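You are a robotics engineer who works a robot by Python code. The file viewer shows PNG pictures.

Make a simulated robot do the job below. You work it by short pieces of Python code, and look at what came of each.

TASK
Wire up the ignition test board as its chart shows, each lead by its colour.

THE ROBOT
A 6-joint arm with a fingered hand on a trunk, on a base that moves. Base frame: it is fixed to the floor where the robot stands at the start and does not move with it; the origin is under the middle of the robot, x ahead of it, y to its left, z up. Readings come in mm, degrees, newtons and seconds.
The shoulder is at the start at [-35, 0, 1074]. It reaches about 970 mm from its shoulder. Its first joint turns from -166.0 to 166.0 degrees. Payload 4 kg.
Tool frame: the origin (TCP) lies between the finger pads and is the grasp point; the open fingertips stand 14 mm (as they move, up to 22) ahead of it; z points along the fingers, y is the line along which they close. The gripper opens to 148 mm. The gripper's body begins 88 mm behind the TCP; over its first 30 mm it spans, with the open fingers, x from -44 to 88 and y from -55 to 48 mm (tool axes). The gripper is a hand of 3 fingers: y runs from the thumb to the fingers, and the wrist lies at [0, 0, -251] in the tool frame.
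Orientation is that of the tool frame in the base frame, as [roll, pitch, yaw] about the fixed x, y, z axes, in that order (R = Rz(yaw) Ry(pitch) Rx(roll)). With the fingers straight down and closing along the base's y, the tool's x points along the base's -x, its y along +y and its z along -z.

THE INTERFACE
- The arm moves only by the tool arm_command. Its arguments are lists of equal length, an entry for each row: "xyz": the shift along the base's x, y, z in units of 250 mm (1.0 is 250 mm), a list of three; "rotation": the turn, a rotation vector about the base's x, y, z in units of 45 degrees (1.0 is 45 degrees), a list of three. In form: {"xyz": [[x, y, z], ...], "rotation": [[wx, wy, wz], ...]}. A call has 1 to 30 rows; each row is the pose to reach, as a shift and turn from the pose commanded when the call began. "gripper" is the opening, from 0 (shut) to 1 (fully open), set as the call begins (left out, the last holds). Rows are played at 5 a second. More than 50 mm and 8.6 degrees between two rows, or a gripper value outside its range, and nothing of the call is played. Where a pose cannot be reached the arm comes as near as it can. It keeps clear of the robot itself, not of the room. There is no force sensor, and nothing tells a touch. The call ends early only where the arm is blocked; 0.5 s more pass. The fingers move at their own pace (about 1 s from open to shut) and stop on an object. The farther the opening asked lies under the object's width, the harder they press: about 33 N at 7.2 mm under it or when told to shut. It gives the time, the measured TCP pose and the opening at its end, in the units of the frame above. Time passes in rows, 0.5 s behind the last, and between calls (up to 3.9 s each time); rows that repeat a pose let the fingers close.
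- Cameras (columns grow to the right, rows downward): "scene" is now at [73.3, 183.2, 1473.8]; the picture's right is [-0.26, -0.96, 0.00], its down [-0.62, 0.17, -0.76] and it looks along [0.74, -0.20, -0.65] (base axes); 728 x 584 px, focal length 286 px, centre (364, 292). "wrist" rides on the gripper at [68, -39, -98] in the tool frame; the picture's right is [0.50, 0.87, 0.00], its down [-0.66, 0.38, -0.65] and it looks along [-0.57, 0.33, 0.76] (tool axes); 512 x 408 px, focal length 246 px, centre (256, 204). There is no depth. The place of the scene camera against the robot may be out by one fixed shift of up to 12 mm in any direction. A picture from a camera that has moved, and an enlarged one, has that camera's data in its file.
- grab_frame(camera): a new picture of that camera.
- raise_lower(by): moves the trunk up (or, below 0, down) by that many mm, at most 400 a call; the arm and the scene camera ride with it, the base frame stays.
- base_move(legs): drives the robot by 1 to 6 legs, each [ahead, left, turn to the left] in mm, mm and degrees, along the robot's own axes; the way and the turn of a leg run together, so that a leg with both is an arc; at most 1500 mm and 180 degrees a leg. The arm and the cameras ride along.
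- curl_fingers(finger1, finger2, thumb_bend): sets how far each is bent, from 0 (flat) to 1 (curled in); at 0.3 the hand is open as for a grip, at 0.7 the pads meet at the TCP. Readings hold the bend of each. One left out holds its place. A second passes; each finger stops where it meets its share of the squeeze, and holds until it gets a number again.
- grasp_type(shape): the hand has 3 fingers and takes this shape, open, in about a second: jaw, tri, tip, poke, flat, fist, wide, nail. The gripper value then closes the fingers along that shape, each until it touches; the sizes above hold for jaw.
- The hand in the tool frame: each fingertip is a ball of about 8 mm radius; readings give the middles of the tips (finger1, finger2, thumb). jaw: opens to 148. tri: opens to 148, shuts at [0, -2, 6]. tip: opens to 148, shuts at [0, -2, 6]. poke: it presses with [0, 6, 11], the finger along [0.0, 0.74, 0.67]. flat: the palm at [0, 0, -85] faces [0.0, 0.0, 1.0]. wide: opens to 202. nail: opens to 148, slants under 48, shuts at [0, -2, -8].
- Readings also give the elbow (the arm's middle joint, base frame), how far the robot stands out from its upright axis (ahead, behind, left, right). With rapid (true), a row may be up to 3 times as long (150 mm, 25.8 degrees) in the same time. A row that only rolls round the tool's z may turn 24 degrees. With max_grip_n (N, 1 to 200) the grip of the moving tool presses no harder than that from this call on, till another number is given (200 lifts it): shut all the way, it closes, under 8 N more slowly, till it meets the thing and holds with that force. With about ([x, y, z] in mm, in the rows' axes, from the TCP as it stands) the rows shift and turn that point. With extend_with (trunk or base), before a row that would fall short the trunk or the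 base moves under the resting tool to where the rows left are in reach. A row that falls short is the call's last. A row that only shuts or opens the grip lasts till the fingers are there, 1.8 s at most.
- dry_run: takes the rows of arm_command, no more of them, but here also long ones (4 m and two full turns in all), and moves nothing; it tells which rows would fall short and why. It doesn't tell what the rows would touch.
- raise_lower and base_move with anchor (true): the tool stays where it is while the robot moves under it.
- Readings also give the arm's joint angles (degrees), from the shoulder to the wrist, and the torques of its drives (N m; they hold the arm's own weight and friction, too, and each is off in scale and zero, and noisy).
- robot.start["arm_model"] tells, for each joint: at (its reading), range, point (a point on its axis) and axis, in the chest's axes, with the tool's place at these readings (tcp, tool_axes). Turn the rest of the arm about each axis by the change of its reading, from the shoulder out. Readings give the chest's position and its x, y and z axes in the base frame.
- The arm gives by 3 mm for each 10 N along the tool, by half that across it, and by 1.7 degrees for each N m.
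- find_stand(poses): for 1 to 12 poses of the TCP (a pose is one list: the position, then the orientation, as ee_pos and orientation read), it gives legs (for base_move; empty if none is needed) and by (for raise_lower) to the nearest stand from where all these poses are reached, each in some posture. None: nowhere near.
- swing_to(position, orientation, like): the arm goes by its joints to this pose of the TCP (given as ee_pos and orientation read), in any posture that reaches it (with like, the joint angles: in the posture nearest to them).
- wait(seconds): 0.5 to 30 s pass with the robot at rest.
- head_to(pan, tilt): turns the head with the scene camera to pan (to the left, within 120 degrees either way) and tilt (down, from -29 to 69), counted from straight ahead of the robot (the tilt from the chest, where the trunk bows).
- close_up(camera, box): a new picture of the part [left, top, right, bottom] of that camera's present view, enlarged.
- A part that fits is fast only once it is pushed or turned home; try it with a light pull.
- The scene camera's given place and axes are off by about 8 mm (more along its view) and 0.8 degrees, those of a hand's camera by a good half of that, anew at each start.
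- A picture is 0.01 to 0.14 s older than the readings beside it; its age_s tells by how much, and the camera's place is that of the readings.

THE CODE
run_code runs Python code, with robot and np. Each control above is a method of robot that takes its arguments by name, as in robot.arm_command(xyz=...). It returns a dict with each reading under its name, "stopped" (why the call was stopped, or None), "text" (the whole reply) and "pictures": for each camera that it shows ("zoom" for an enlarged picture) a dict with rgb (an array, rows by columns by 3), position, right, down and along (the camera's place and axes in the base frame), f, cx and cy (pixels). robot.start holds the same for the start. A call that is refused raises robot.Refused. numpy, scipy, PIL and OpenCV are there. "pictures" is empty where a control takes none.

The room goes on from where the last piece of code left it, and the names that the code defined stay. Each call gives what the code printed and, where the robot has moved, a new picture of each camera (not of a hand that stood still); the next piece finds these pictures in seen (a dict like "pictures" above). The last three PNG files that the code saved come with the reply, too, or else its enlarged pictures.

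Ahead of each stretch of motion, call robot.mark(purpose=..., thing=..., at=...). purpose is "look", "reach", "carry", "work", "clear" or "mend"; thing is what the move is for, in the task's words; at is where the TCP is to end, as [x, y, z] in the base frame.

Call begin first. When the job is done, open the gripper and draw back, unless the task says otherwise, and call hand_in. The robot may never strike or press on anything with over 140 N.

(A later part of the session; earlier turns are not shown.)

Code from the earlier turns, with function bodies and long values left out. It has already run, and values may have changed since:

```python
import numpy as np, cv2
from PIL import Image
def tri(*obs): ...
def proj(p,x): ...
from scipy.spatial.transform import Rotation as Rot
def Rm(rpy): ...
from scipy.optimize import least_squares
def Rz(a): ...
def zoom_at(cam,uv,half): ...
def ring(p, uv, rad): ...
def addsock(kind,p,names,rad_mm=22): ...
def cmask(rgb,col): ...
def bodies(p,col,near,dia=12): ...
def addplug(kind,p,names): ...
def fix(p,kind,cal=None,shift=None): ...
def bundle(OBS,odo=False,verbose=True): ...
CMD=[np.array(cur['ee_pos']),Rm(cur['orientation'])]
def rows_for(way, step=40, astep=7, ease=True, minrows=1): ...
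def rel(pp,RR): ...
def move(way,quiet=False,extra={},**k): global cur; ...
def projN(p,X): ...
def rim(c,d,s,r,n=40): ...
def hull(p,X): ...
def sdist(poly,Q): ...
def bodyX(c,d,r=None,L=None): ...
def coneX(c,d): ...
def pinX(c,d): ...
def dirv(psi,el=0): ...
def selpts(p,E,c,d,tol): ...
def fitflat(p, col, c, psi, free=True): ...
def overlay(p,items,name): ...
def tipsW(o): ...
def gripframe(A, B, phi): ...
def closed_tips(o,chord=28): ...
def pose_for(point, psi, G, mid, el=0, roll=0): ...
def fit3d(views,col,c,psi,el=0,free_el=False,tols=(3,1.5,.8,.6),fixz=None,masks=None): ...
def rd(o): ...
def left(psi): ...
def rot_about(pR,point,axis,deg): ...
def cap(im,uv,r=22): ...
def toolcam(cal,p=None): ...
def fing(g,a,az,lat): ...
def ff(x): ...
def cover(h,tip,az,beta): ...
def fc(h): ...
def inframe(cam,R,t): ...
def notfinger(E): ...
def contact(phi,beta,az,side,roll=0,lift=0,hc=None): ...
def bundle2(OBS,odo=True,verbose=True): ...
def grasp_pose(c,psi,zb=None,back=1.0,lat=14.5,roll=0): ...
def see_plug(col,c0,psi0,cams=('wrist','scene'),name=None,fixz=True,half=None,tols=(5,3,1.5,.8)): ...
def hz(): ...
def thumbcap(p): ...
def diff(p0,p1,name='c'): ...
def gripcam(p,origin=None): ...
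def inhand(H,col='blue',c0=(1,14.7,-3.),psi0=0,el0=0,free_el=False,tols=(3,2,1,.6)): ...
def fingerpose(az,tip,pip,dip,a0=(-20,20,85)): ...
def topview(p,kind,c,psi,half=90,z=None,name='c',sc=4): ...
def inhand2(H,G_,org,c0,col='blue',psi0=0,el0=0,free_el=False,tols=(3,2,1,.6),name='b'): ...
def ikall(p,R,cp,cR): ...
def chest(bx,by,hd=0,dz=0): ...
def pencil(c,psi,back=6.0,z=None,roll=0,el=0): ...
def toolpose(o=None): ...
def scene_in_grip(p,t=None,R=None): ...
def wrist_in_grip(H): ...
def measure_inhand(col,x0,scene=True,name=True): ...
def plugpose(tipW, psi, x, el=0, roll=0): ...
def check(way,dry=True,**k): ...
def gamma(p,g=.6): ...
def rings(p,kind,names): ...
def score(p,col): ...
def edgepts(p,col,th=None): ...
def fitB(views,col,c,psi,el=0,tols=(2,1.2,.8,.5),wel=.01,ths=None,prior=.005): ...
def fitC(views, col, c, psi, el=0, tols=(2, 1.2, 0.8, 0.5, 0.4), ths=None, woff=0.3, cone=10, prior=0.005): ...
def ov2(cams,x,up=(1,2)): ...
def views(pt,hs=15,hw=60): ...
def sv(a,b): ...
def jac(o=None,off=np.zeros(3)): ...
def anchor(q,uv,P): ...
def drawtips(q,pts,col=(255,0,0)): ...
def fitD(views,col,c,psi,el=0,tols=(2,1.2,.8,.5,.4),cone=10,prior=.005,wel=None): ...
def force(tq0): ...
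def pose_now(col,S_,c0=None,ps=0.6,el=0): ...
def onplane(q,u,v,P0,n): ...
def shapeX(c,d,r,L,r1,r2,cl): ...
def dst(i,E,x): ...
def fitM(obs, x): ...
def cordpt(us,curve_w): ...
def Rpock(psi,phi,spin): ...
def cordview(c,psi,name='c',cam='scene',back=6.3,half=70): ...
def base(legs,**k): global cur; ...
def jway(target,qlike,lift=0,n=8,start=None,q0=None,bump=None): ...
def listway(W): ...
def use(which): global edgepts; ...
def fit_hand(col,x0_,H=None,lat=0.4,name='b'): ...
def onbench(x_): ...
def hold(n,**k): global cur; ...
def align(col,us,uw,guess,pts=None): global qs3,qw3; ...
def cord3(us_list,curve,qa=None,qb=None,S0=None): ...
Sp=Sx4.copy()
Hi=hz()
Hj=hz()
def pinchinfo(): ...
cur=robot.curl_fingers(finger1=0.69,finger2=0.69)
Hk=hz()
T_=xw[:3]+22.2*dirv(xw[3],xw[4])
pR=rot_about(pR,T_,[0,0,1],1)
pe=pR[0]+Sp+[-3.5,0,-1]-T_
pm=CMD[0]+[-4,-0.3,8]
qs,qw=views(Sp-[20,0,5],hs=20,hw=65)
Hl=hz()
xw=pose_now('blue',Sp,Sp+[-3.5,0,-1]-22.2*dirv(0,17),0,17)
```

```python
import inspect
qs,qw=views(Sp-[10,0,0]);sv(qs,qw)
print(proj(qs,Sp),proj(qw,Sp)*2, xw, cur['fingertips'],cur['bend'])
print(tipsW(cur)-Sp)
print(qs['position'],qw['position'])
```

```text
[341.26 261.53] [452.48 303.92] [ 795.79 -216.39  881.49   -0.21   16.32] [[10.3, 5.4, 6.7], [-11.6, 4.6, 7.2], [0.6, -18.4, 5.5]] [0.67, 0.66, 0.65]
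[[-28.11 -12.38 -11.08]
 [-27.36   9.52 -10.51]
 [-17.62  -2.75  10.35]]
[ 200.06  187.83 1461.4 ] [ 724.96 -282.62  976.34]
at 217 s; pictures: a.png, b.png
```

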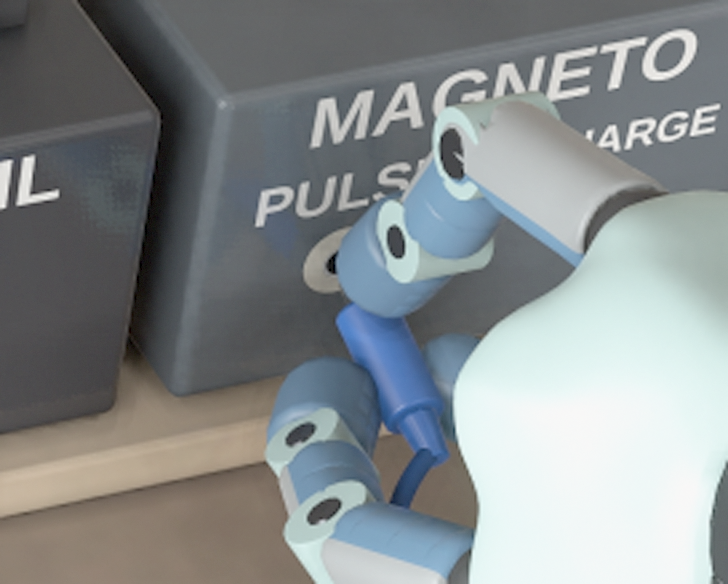

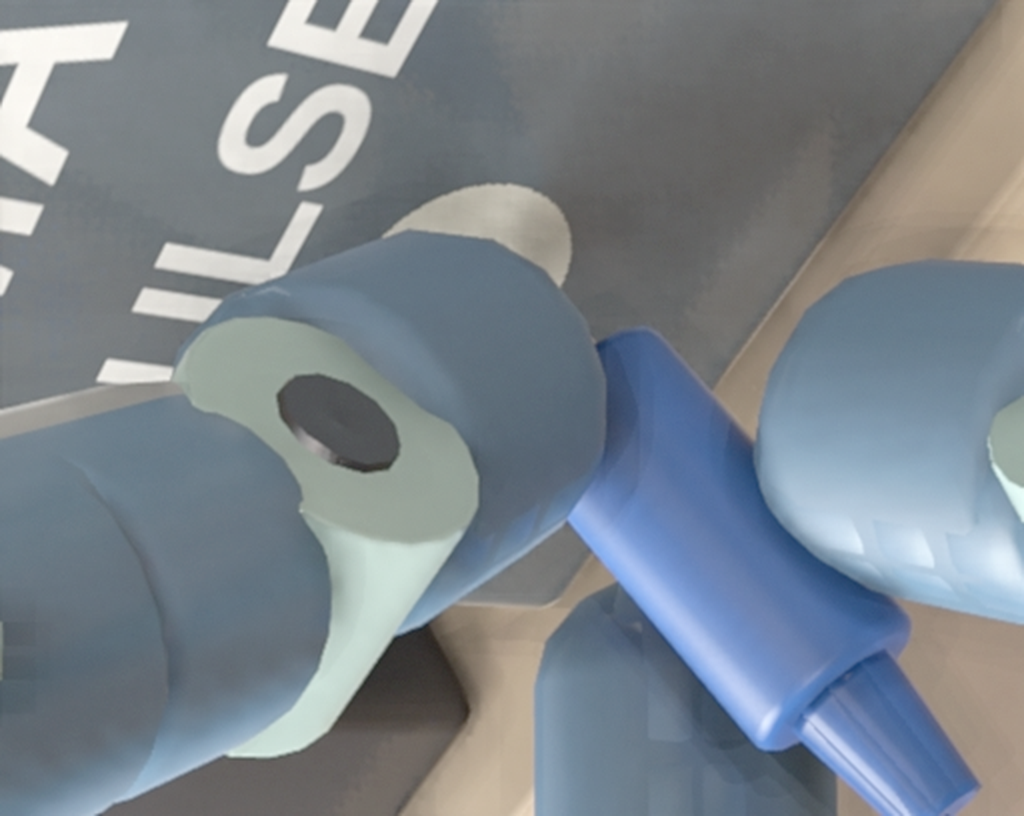

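```python
from PIL import ImageDraw
def ringpts(S,r,n=90):
    t=np.linspace(0,2*np.pi,n);return S+r*(np.outer(np.cos(t),[-0.01,1,0])+np.outer(np.sin(t),[0,0,1]))
def ringfit(q,S,pts,r):
    def f(x):
        P=np.array([proj(q,p) for p in ringpts(S,r,360)])+x
        return np.array([np.linalg.norm(P-p,axis=1).min() for p in pts])
    s=least_squares(f,[0.,0.]);return proj(q,S)+s.x,s.fun.round(1)
ps=np.array([(304,272),(308,256),(320,240),(340,229),(308,286),(322,293),(338,290)],float)
pw=np.array([(385,235),(420,207),(460,189),(500,183),(540,193),(565,220),(571,250),(562,285)],float)/2
for r in (6,6.5,7,7.5,8,8.5):
    a=ringfit(qs,Sp,ps,r);b=ringfit(qw,Sp,pw,r);print(r,a,b[0]*2,b[1])
```

```text
6 (array([330.59, 262.86]), array([1. , 1. , 5. , 9.7, 2.2, 6.2, 7.5])) [480.74 252.53] [11.1  5.8  2.1  0.6  1.9  1.5  6.3 10.9]
6.5 (array([332.39, 262.39]), array([1.5, 0.4, 3.8, 7.4, 1.2, 4.6, 5.4])) [476.88 258.6 ] [7.9 4.1 1.4 0.6 1.9 0.3 4.3 8.1]
7 (array([334.69, 261.65]), array([1.5, 0.2, 2.8, 5.1, 0.7, 3.3, 3.6])) [472.73 264.94] [5.  2.6 0.8 0.7 1.7 0.6 2.5 5.5]
7.5 (array([337.01, 260.88]), array([1.5, 0.3, 1.9, 3. , 0.3, 2.2, 1.8])) [467.98 271.67] [2.4 1.2 0.5 0.3 1.3 0.9 1.  3.1]
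8 (array([339.7 , 259.82]), array([1.2, 0.4, 1. , 0.9, 0.4, 1.3, 0.3])) [462.41 279.39] [0.3 0.5 0.6 0.5 0.1 0.7 0.1 1. ]
8.5 (array([342.5 , 258.87]), array([0.7, 0.2, 0.5, 0.8, 0.5, 0.5, 1.4])) [457.3  286.29] [2.1 0.8 0.2 0.8 0.6 0.5 0.8 1. ]
at 217 s; pictures: none, as the robot has not moved
```

```python
Sx,xa,T=align('blue',(339.7,259.8),(462.4,279.4),xw)
print(tipsW(cur)-Sx)
```

```text
sock [ 819.73 -215.97  889.32] [0.0, 0.0]
(array([ 795.96, -216.4 ,  881.51,   -0.3 ,   16.2 ]), 0.18, [297, 411]) tip-S [-2.46 -0.55 -1.62]
[[-29.97 -11.58  -9.85]
 [-29.22  10.32  -9.28]
 [-19.48  -1.96  11.58]]
at 217 s; pictures: a.png, b.png
```

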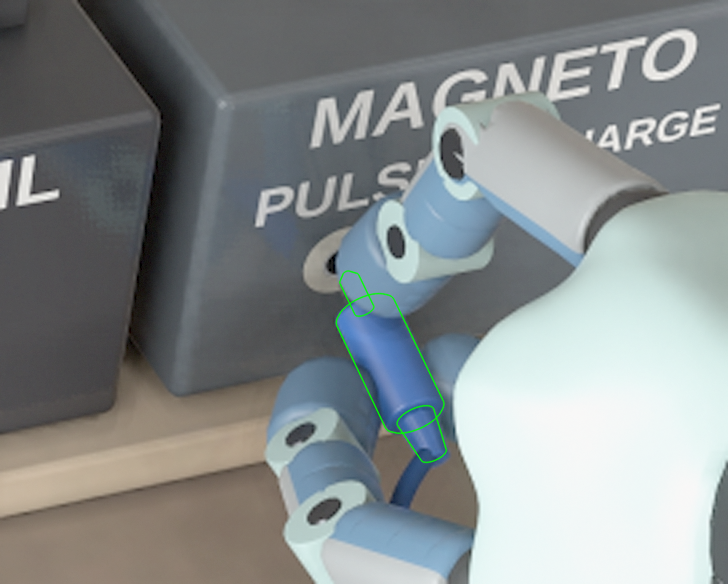

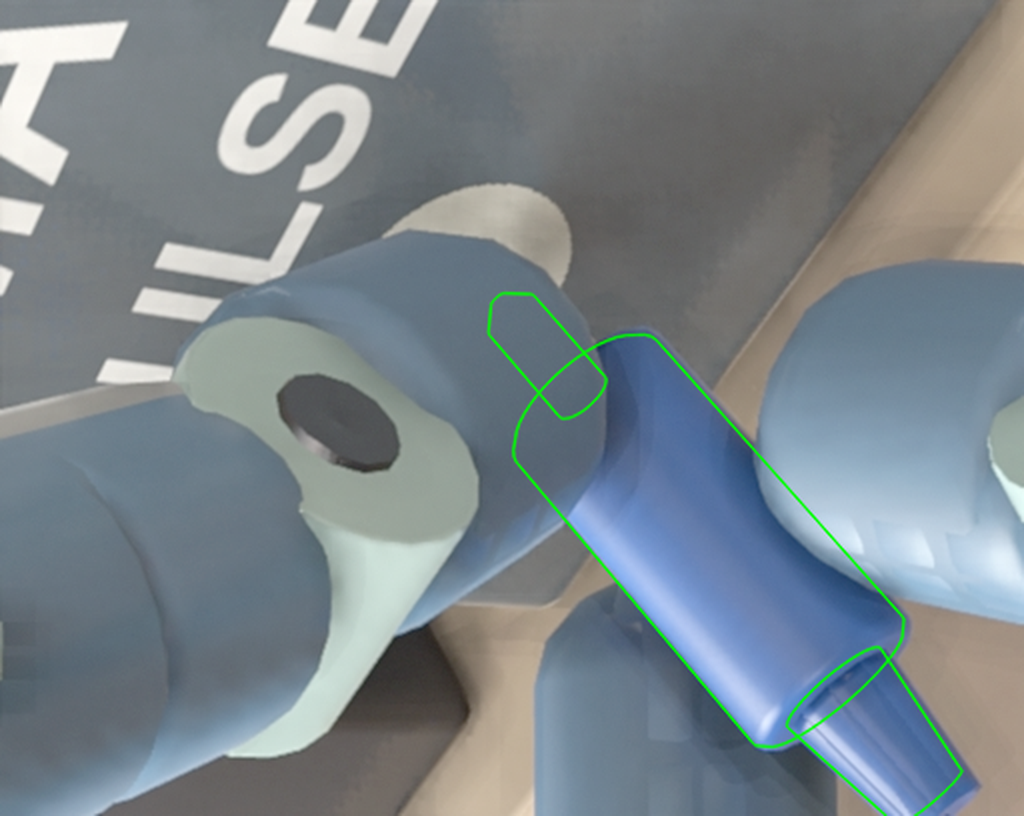

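```python
tq0=np.array(cur['joint torques'])
tgt=CMD[0]+np.array([4.8,0.6,1.7])
robot.mark(purpose='carry',thing='blue plug into MAGNETO PULSE',at=list(map(float,tgt)))
o=move([(CMD[0]+[1.5,0.6,1.3],CMD[1]),(tgt,CMD[1])],step=1.7,minrows=1)
print(force(tq0))
def ringanchor(qs,qw,S,us,uw):
    Sx,e=tri((qs,*us),(qw,uw[0]/2,uw[1]/2));return Sx
qs,qw=views(Sp-[10,0,0]);sv(qs,qw)
print(proj(qs,Sx),proj(qw,Sx)*2)
```

```text
t 218.1 pos [790.8, -216.8, 887.8] err [-1.35 -1.95 -1.73] aerr [ 0.36  0.1  -0.3 ] 
 q [25.5, 41.3, 0.0, 98.4, 136.7, 36.5, 28.4] tips [[10.3, 5.4, 6.7], [-11.6, 4.6, 7.2], [0.6, -18.4, 5.5]] [0.67, 0.66, 0.65] base [134.8, 10.1, 0.4] chest [68.6, 7.0, 1079.3]
[0.3 1.1 0.7]
[340.39 260.15] [458.95 278.02]
at 218 s; pictures: scene, wrist, a.png, b.png
```

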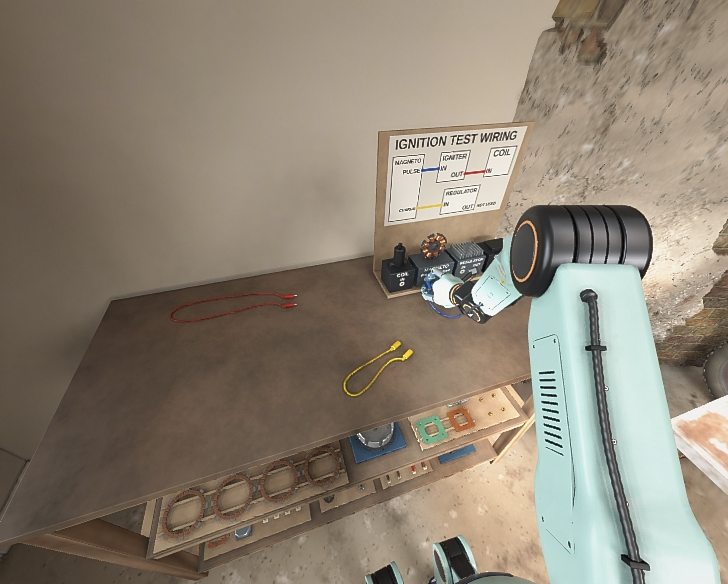

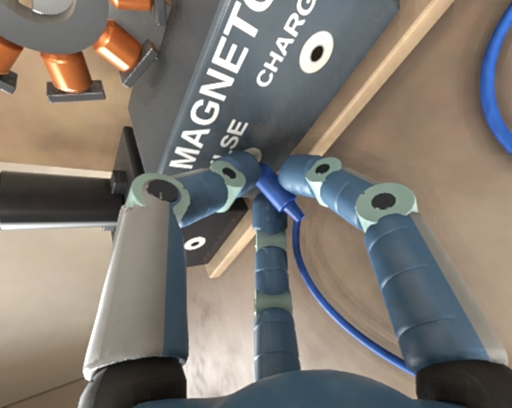

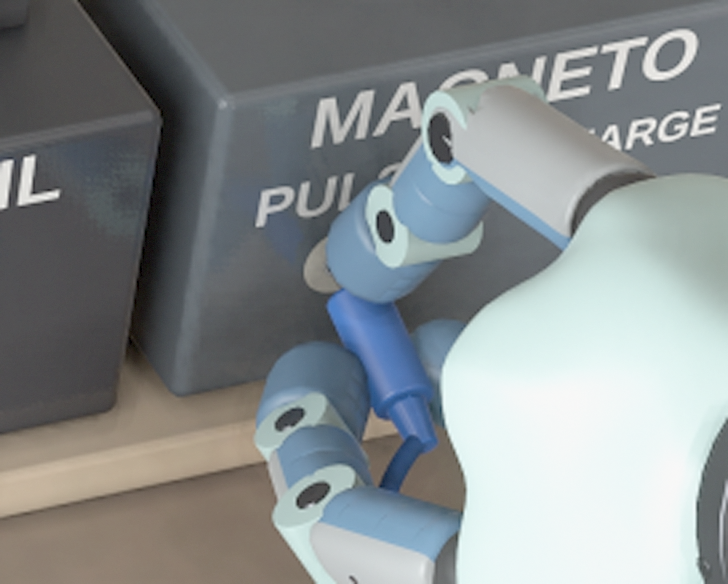

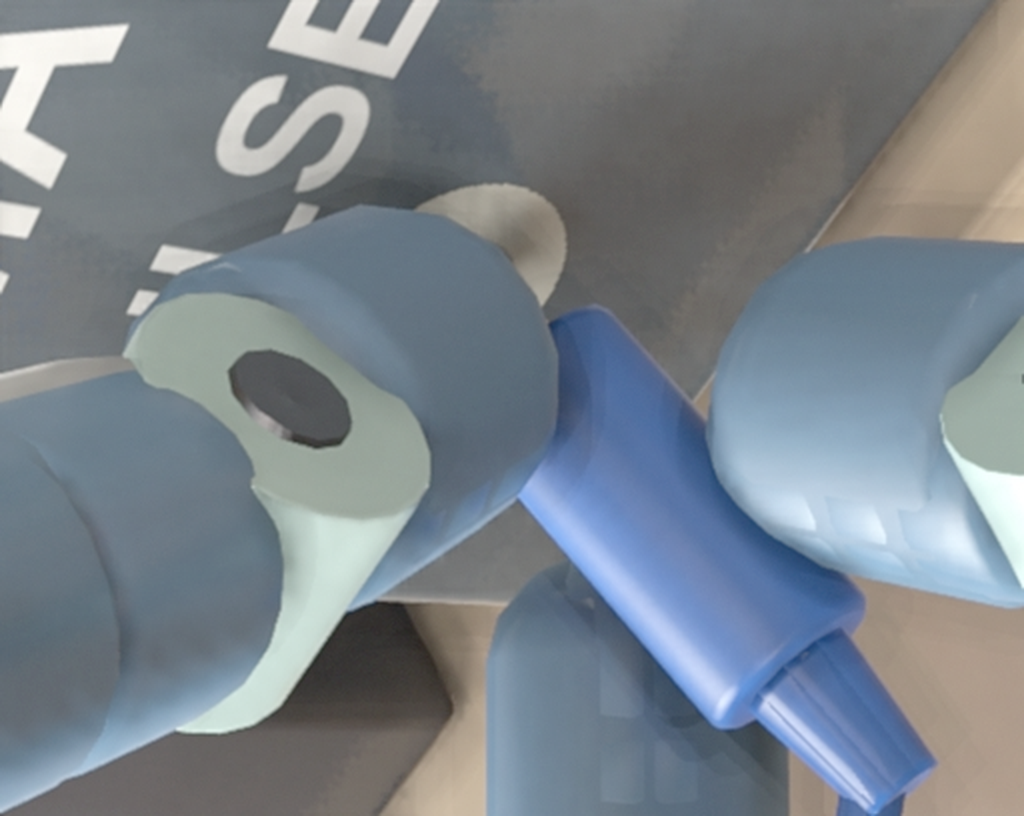

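```python
def ringauto(q,S,r=8.0,show=False):
    # fit ring's outer edge where it borders the dark module face
    import scipy.ndimage as nd
    im=gamma(q).astype(float);g=nd.gaussian_filter(im,(1,1,0))
    c0=proj(q,S);off=np.zeros(2)
    t=np.linspace(0,2*np.pi,72,endpoint=False)
    for it in range(4):
        P=np.array([proj(q,p) for p in ringpts(S,r,73)[:-1]])+off;c=c0+off;pts=[]
        for p in P:
            d=(p-c);L=np.linalg.norm(d);d/=L;ss=np.linspace(-0.3*L,0.3*L,41)
            sam=np.array([nd.map_coordinates(g[...,k],[p[1]+ss*d[1],p[0]+ss*d[0]],order=1) for k in range(3)]).T
            warm=(sam[:,0]-sam[:,2]);br=sam.mean(1)
            gr=-np.gradient(br);k=int(np.argmax(gr))
            if 4<k<36 and warm[max(k-5,0)]>2 and br[max(k-5,0)]-br[min(k+5,40)]>22 and abs(warm[min(k+5,40)])<22 and br[max(k-5,0)]>110: pts.append(p+ss[k]*d)
        pts=np.array(pts)
        if len(pts)<6: return None,len(pts)
        def f(x):
            Q=np.array([proj(q,p) for p in ringpts(S,r,240)])+x
            return np.array([np.linalg.norm(Q-p,axis=1).min() for p in pts])
        s=least_squares(f,off,loss='soft_l1',f_scale=.7);off=s.x
    return c0+off,(len(pts),np.round(np.median(s.fun),2))
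print(ringauto(qs,Sx),ringauto(qw,Sx))
pw=np.array([(420,207),(450,190),(490,183),(530,190),(558,212),(566,240),(560,275),(543,305)],float)/2
b=ringfit(qw,Sx,pw,8);print(b)
Sx,xa,T=align('blue',(339.7,259.8),b[0]*2,xa+np.array([4.3,.5,.5,0,0]))
print(tipsW(cur)-Sx)
```

```text
(array([339.94, 259.98]), (28, np.float64(0.31))) (array([229.19, 139.01]), (29, np.float64(0.41)))
(array([229.84, 139.2 ]), array([0.2, 1.3, 0.4, 0.6, 0.5, 0.3, 0.7, 1.3]))
sock [ 819.85 -215.9   889.24] [0.1, 0.1]
(array([ 798.64, -215.23,  883.07,   -0.5 ,   17.42]), 0.22, [301, 456]) tip-S [-0.03  0.48  0.47]
[[-25.78 -11.13  -9.49]
 [-25.03  10.77  -8.88]
 [-15.29  -1.54  11.96]]
at 218 s; pictures: a.png, b.png
```

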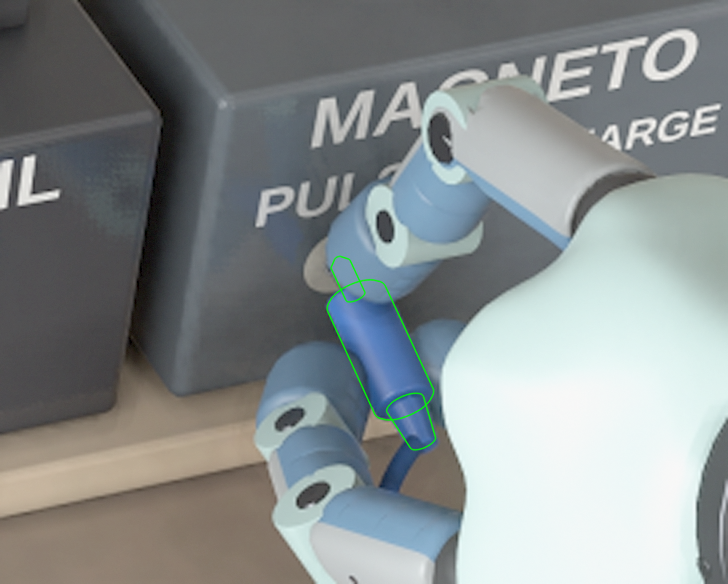

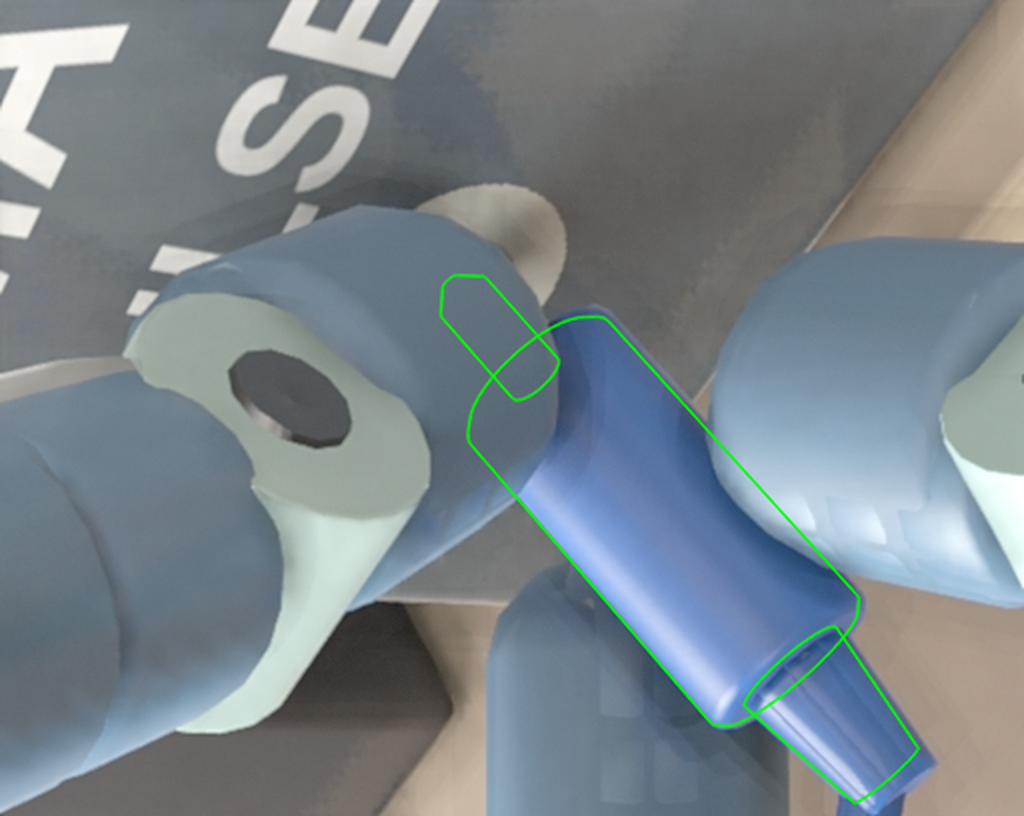

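```python
def look(col,S,guess,hs=15,hw=60,pts=None):
    global qs,qw
    qs,qw=views(S-[10,0,0],hs,hw)
    a=ringauto(qs,S);b=ringauto(qw,S);print('ring',a,b)
    if a[0] is None or b[0] is None: sv(qs,qw);return None
    r=align(col,a[0],b[0]*2,guess,pts);print('tips',(tipsW(cur)-r[0]).round(1).tolist());return r
tgt=CMD[0]+np.array([2.5,0,0.4])
robot.mark(purpose='work',thing='blue plug into MAGNETO PULSE',at=list(map(float,tgt)))
o=move([(tgt,CMD[1])],step=1.3,minrows=1)
print(force(tq0))
Sx,xa,T=look('blue',Sx,xa+[2,0,0,0,0])
```

```text
t 219.0 pos [793.8, -215.7, 889.6] err [-0.85 -0.85 -0.33] aerr [ 0.36  0.1  -0.3 ] 
 q [25.4, 41.5, 0.0, 97.8, 136.4, 36.1, 28.8] tips [[11.9, 6.5, 6.3], [-11.5, 7.3, 7.2], [0.6, -18.4, 5.5]] [0.67, 0.67, 0.65] base [134.9, 10.1, 0.4] chest [68.7, 7.1, 1079.3]
[ 2.2  0.8 -0.6]
ring (array([340.63, 260.76]), (25, np.float64(0.32))) (array([216.71, 161.04]), (26, np.float64(0.43)))
sock [ 818.69 -215.02  890.55] [0.1, 0.1]
(array([ 798.65, -215.27,  884.68,    1.72,   16.61]), 0.21, [332, 494]) tip-S [1.22 0.39 0.48]
tips [[-22.5, -12.5, -9.8], [-22.2, 10.9, -10.7], [-11.1, -1.3, 12.4]]
at 219 s; pictures: scene, wrist, a.png, b.png
```

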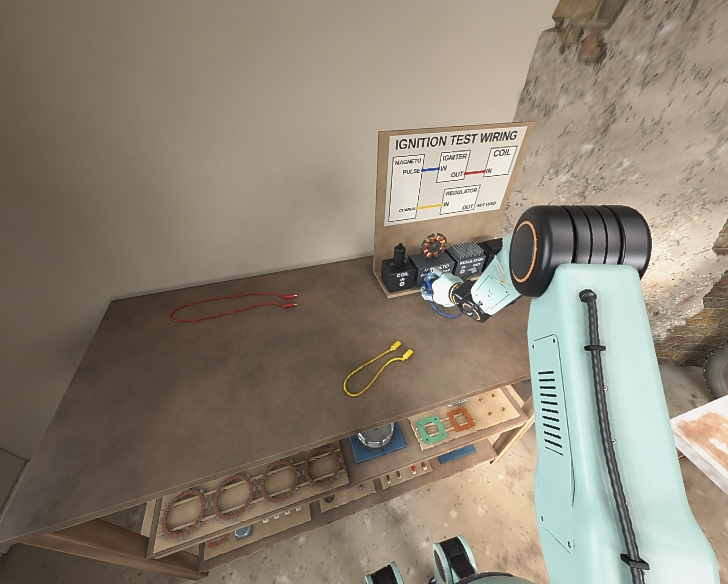

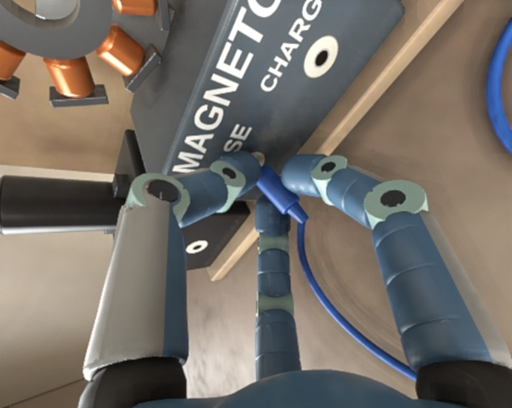

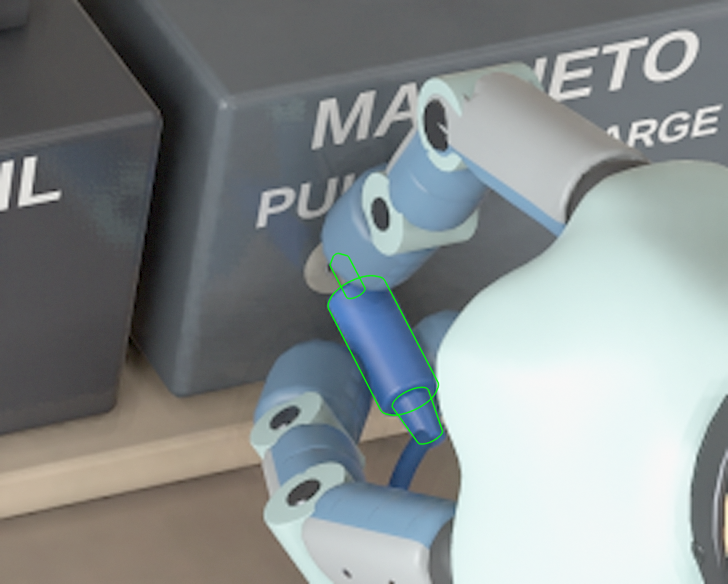

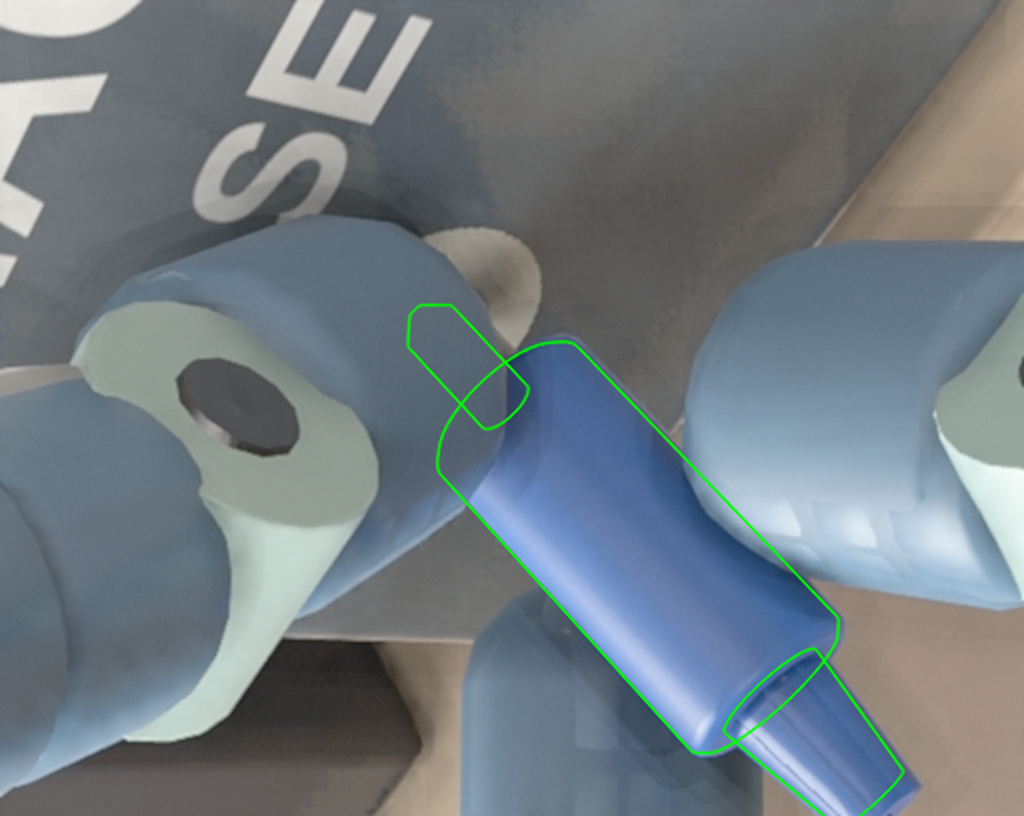

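```python
def arc(dp,dphi,n=4):
    # shift the f1/f2 mid point by dp and lean the hand back by dphi about it
    mid=np.array(cur['fingertips'])[:2].mean(0);P=CMD[0]+CMD[1]@mid;way=[]
    for k in range(1,n+1):
        p,R=rot_about((CMD[0],CMD[1]),P,left(0.6),-dphi*k/n);way.append((p+np.array(dp)*k/n,R))
    return way
w=arc([-1.2,0,3.8],6,2)
print(np.degrees(np.arccos(-w[-1][1][2,2])),np.degrees(np.arccos(-CMD[1][2,2])))
robot.mark(purpose='work',thing='blue plug into MAGNETO PULSE',at=list(map(float,w[-1][0])))
o=move(w,step=2.0,astep=2,minrows=1)
print(force(tq0))
Sx,xa,T=look('blue',Sx,xa+[0,0,3,0,-8])
```

```text
66.99984860020783 60.99985407100449
t 220.5 pos [793.0, -215.9, 892.5] err [ 0.51 -1.04 -0.91] aerr [ 0.05  0.1  -0.01] 
 q [25.9, 42.9, 0.0, 99.8, 142.3, 44.4, 22.5] tips [[9.8, 5.7, 6.0], [-9.2, 4.8, 5.6], [-0.7, -19.1, 5.6]] [0.68, 0.69, 0.65] base [134.8, 10.2, 0.4] chest [68.7, 7.1, 1079.3]
[-0.9  0.5  0.6]
ring (array([342.21, 262.28]), (36, np.float64(0.35))) (array([236.13, 145.21]), (25, np.float64(0.34)))
sock [ 819.78 -215.78  889.53] [0.1, 0.1]
(array([ 798.52, -218.78,  890.44,   -6.66,    8.4 ]), 0.21, [78, 279]) tip-S [ 0.55 -5.55  4.15]
tips [[-23.4, -9.9, -4.6], [-23.6, 9.1, -3.6], [-14.1, 0.7, 18.3]]
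at 221 s; pictures: scene, wrist, a.png, b.png
```

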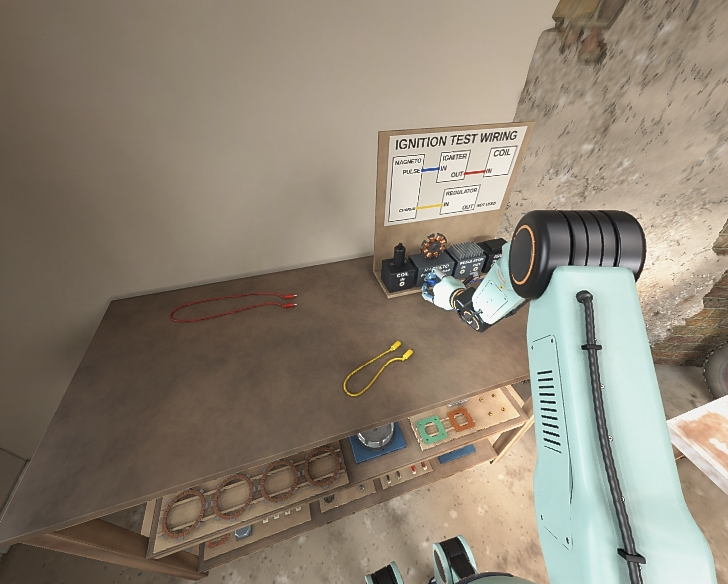

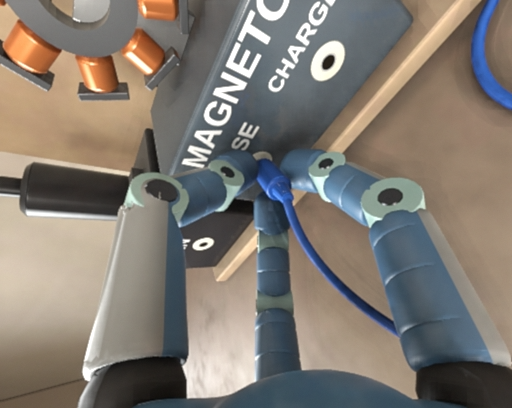

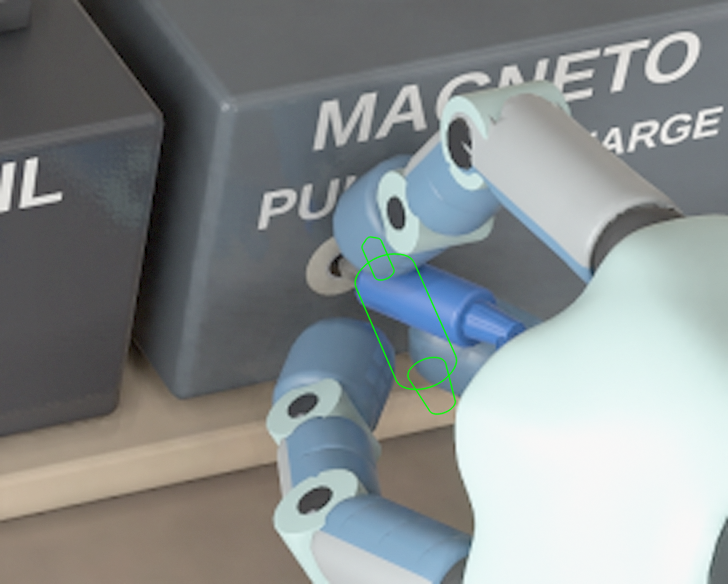

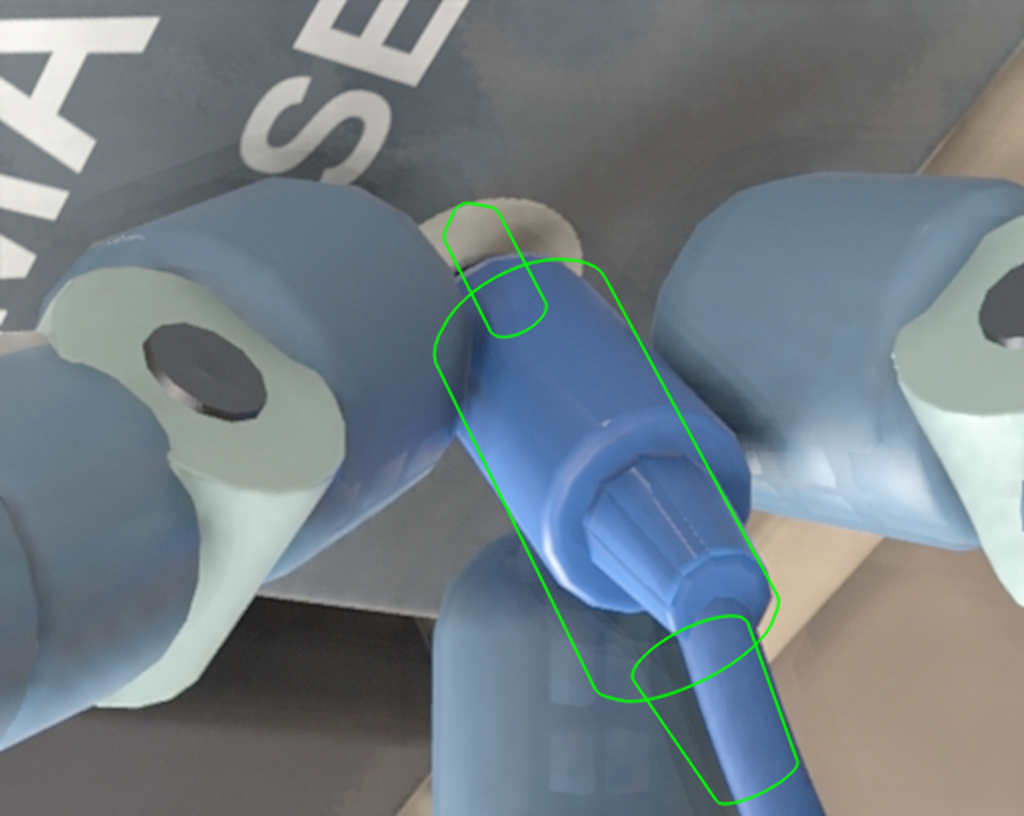

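```python
Sx,xa,T=align('blue',(342.2,262.3),(472.3,290.4),[800,-219,897,15,-20],pts=[('s',-13,474,315),('s',-23.2,520,336),('s',13,372,279),('w',-13,648,505),('w',-23.2,720,592)])
print(tipsW(cur)-Sx, xa[:3]-Sx)
```

```text
sock [ 819.79 -215.78  889.52] [0.1, 0.1]
manual (array([ 798.54, -221.81,  895.62,   21.74,  -13.68]), array([ 0.4,  0.7, -0.4, -0.3,  0.1, -0.2, -0.2,  0.3, -0. , -0.4])) tip-S [-1.21  1.96  0.85]
(array([ 798.53, -222.47,  895.34,   18.55,  -14.1 ]), 0.21, [298, 409]) tip-S [-0.85  0.16  0.41]
[[-23.42  -9.88  -4.63]
 [-23.6    9.12  -3.62]
 [-14.15   0.66  18.35]] [-21.26  -6.69   5.82]
at 221 s; pictures: a.png, b.png
```

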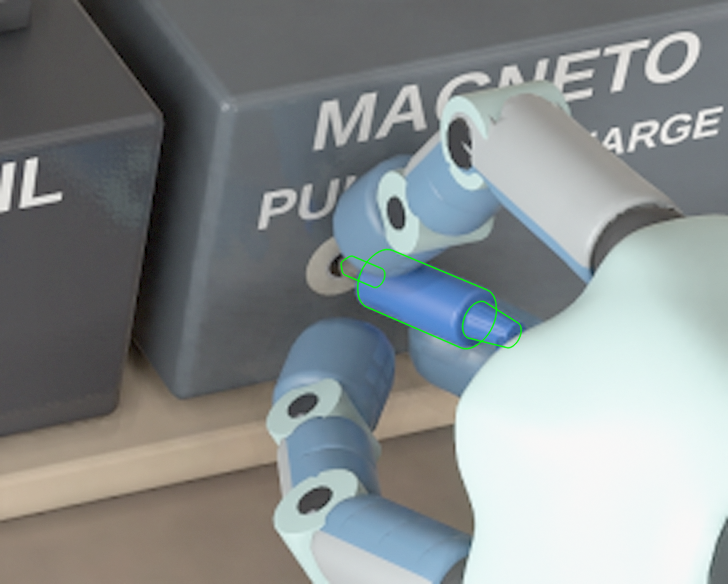

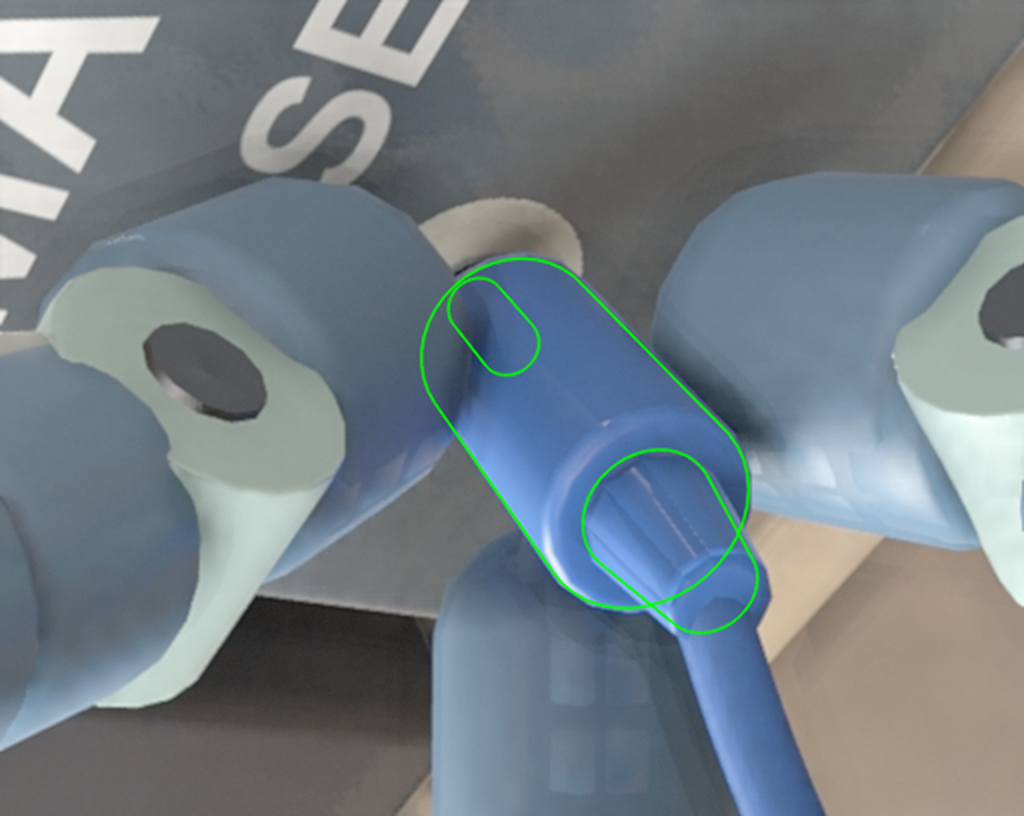

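```python
def swingway(xa,Sx,depth0,depth1,frac,dphi,s=2.7,n=3,dyaw=0):
    d0=dirv(xa[3],xa[4]);P0=xa[:3]+s*d0;Lp=22.2-s
    off=CMD[0]-np.array(cur['ee_pos'])
    tool=CMD[1].T@(P0-np.array(cur['ee_pos']));way=[]
    for k in range(0,n+1):
        f=k/n*frac;d=dirv(xa[3]+(0.6-xa[3])*f,xa[4]*(1-f))
        P=Sx+(depth0+(depth1-depth0)*k/n)*dirv(0.6)-Lp*d
        R=Rz(dyaw*k/n)@Rot.from_rotvec(left(0.6)*np.radians(-dphi*k/n)).as_matrix()@CMD[1]
        way.append((P-R@tool+off,R))
    return way
w=swingway(xa,Sx,1.5,2.8,0.55,4)
for p,R in w: print(p-CMD[0])
tq0=np.array(cur['joint torques'])
check(w,step=2.5,astep=2,minrows=1)
robot.mark(purpose='mend',thing='blue plug into MAGNETO PULSE',at=list(map(float,w[-1][0])))
o=move(w,step=2.5,astep=2,minrows=1)
print(force(tq0))
Sx,xa,T=look('blue',Sx,np.r_[Sx+[2,0,0]-22.2*dirv(9,-6),9,-6])
```

```text
[ 2.35 -0.14 -0.41]
[ 2.33  0.85 -1.45]
[ 2.41  1.89 -2.5 ]
[ 2.59  2.96 -3.55]
4 rows; first 4 : every row is in reach
q min [ 25.  43. 100. 143.  44.  19.   0.] max [ 26.  45. 100. 146.  50.  22.   0.] end [ 25.  45. 100. 146.  50.  19.   0.] maxstep 2.477951200408633
t 222.1 pos [794.9, -212.7, 889.2] err [-0.18 -0.8  -0.66] aerr [ 0.25  0.3  -0.11] 
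 q [25.5, 45.0, 0.0, 100.0, 145.9, 49.8, 19.3] tips [[10.7, 5.6, 5.2], [-9.2, 4.8, 5.6], [-0.7, -19.1, 5.6]] [0.67, 0.69, 0.65] base [134.8, 10.2, 0.4] chest [68.6, 7.1, 1079.3]
[ 0.6  0.7 -1.1]
ring (array([340.89, 262.22]), (22, np.float64(0.48))) (array([236.03, 150.52]), (30, np.float64(0.44)))
sock [ 820.09 -216.12  889.17] [0.1, 0.1]
(array([ 798.4 , -216.42,  886.94,    1.64,    6.09]), 0.14, [281, 504]) tip-S [0.37 0.33 0.13]
tips [[-22.1, -7.2, -7.0], [-21.6, 12.7, -6.3], [-13.6, 4.1, 16.2]]
at 222 s; pictures: scene, wrist, a.png, b.png
```

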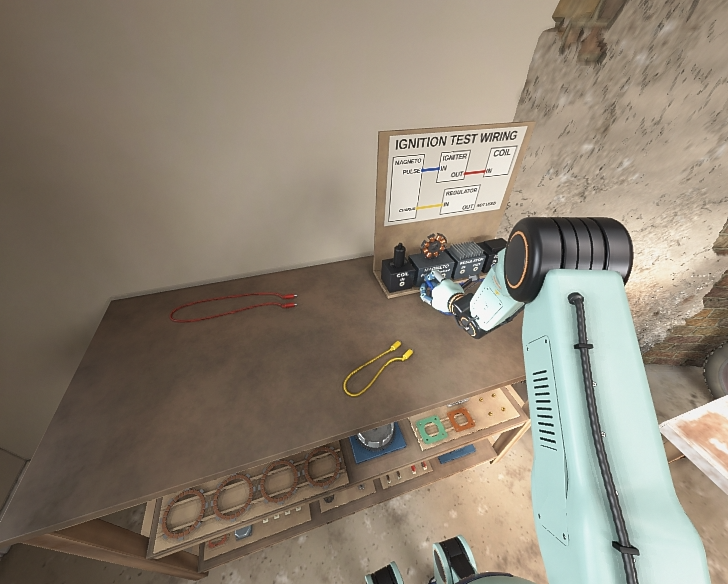

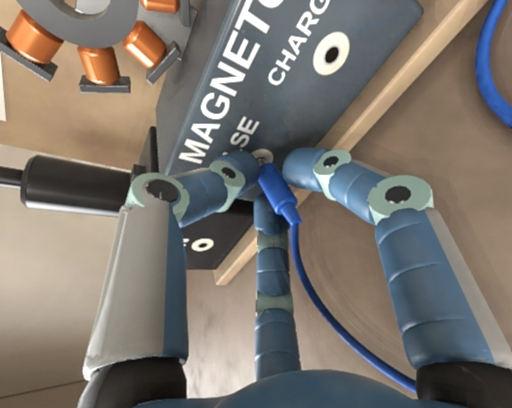

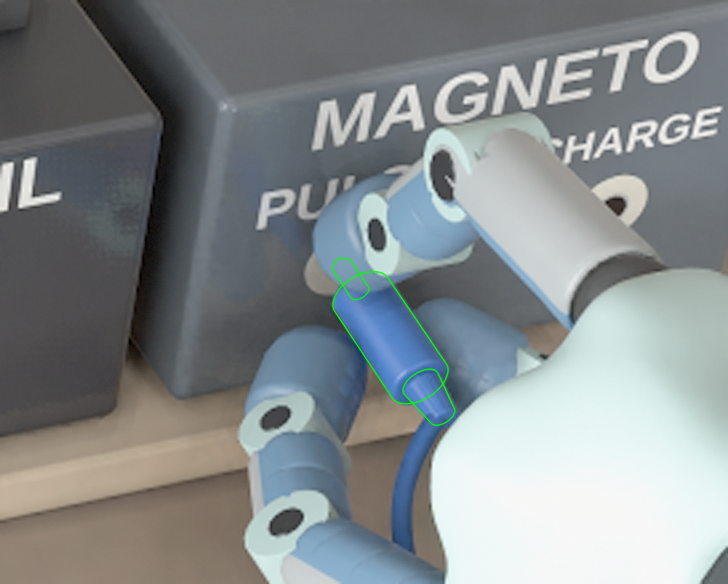

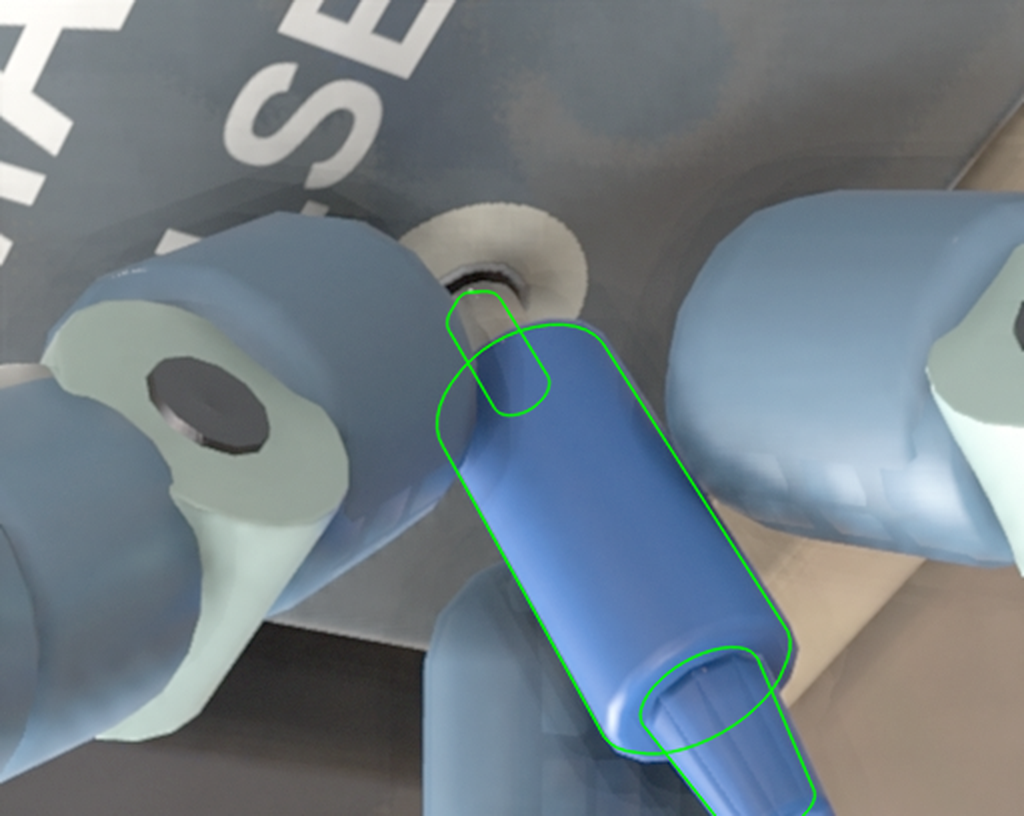

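```python
def ovt(cams,up=(1,2)):
    for q,n,k in zip(cams,'ab',up):
        im=Image.fromarray(gamma(q));im=im.resize((im.width*k,im.height*k),Image.LANCZOS);d=ImageDraw.Draw(im)
        for p in tipsW(cur):
            u=proj(q,p)*k;r=8*q['f']*k/((p-q['position'])@q['along'])
            d.ellipse([u[0]-r,u[1]-r,u[0]+r,u[1]+r],outline=(255,0,0));d.ellipse([u[0]-2,u[1]-2,u[0]+2,u[1]+2],fill=(255,0,0))
        im.save(n+'.png')
ovt([qs,qw])
Rt=Rm(cur['orientation']);print('plug in tool',Rt.T@(xa[:3]-np.array(cur['ee_pos'])),Rt.T@dirv(xa[3],xa[4]))
print(cur['text'][-900:])
```

```text
plug in tool [3.76 0.97 4.01] [-0.02 -0.43  0.9 ]
time: 222.1
ee_pos: [794.9, -212.7, 889.2]
orientation: [-109.3, 0.3, -89.6]
finger_gap: 11.8
shape: fingers
bend: [0.67, 0.69, 0.65]
fingertips: [[10.7, 5.6, 5.2], [-9.2, 4.8, 5.6], [-0.7, -19.1, 5.6]]
joint angles: [25.5, 45.0, 0.0, 100.0, 145.9, 49.8, 19.3]
joint torques: [1.57, -26.79, 0.22, -4.62, 0.12, 0.56, 0.01]
elbow: [394.7, -117.3, 1263.6]
joints allow a turn about the tool's z of: [150.0, -190.0]
trunk travel left (down, up): [-226.0, 91.0]
robot x, y, heading: [134.8, 10.2, 0.4]
stands out: [685.0, 302.0, 356.0, 319.0]
chest position: [68.6, 7.1, 1079.3]
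chest axes: [[0.9858, 0.0045, -0.1679], [-0.0046, 1.0, 0.0], [0.1679, 0.0008, 0.9858]]
head pan, tilt: [-17.9, 42.0]
at 222 s; pictures: a.png, b.png
```

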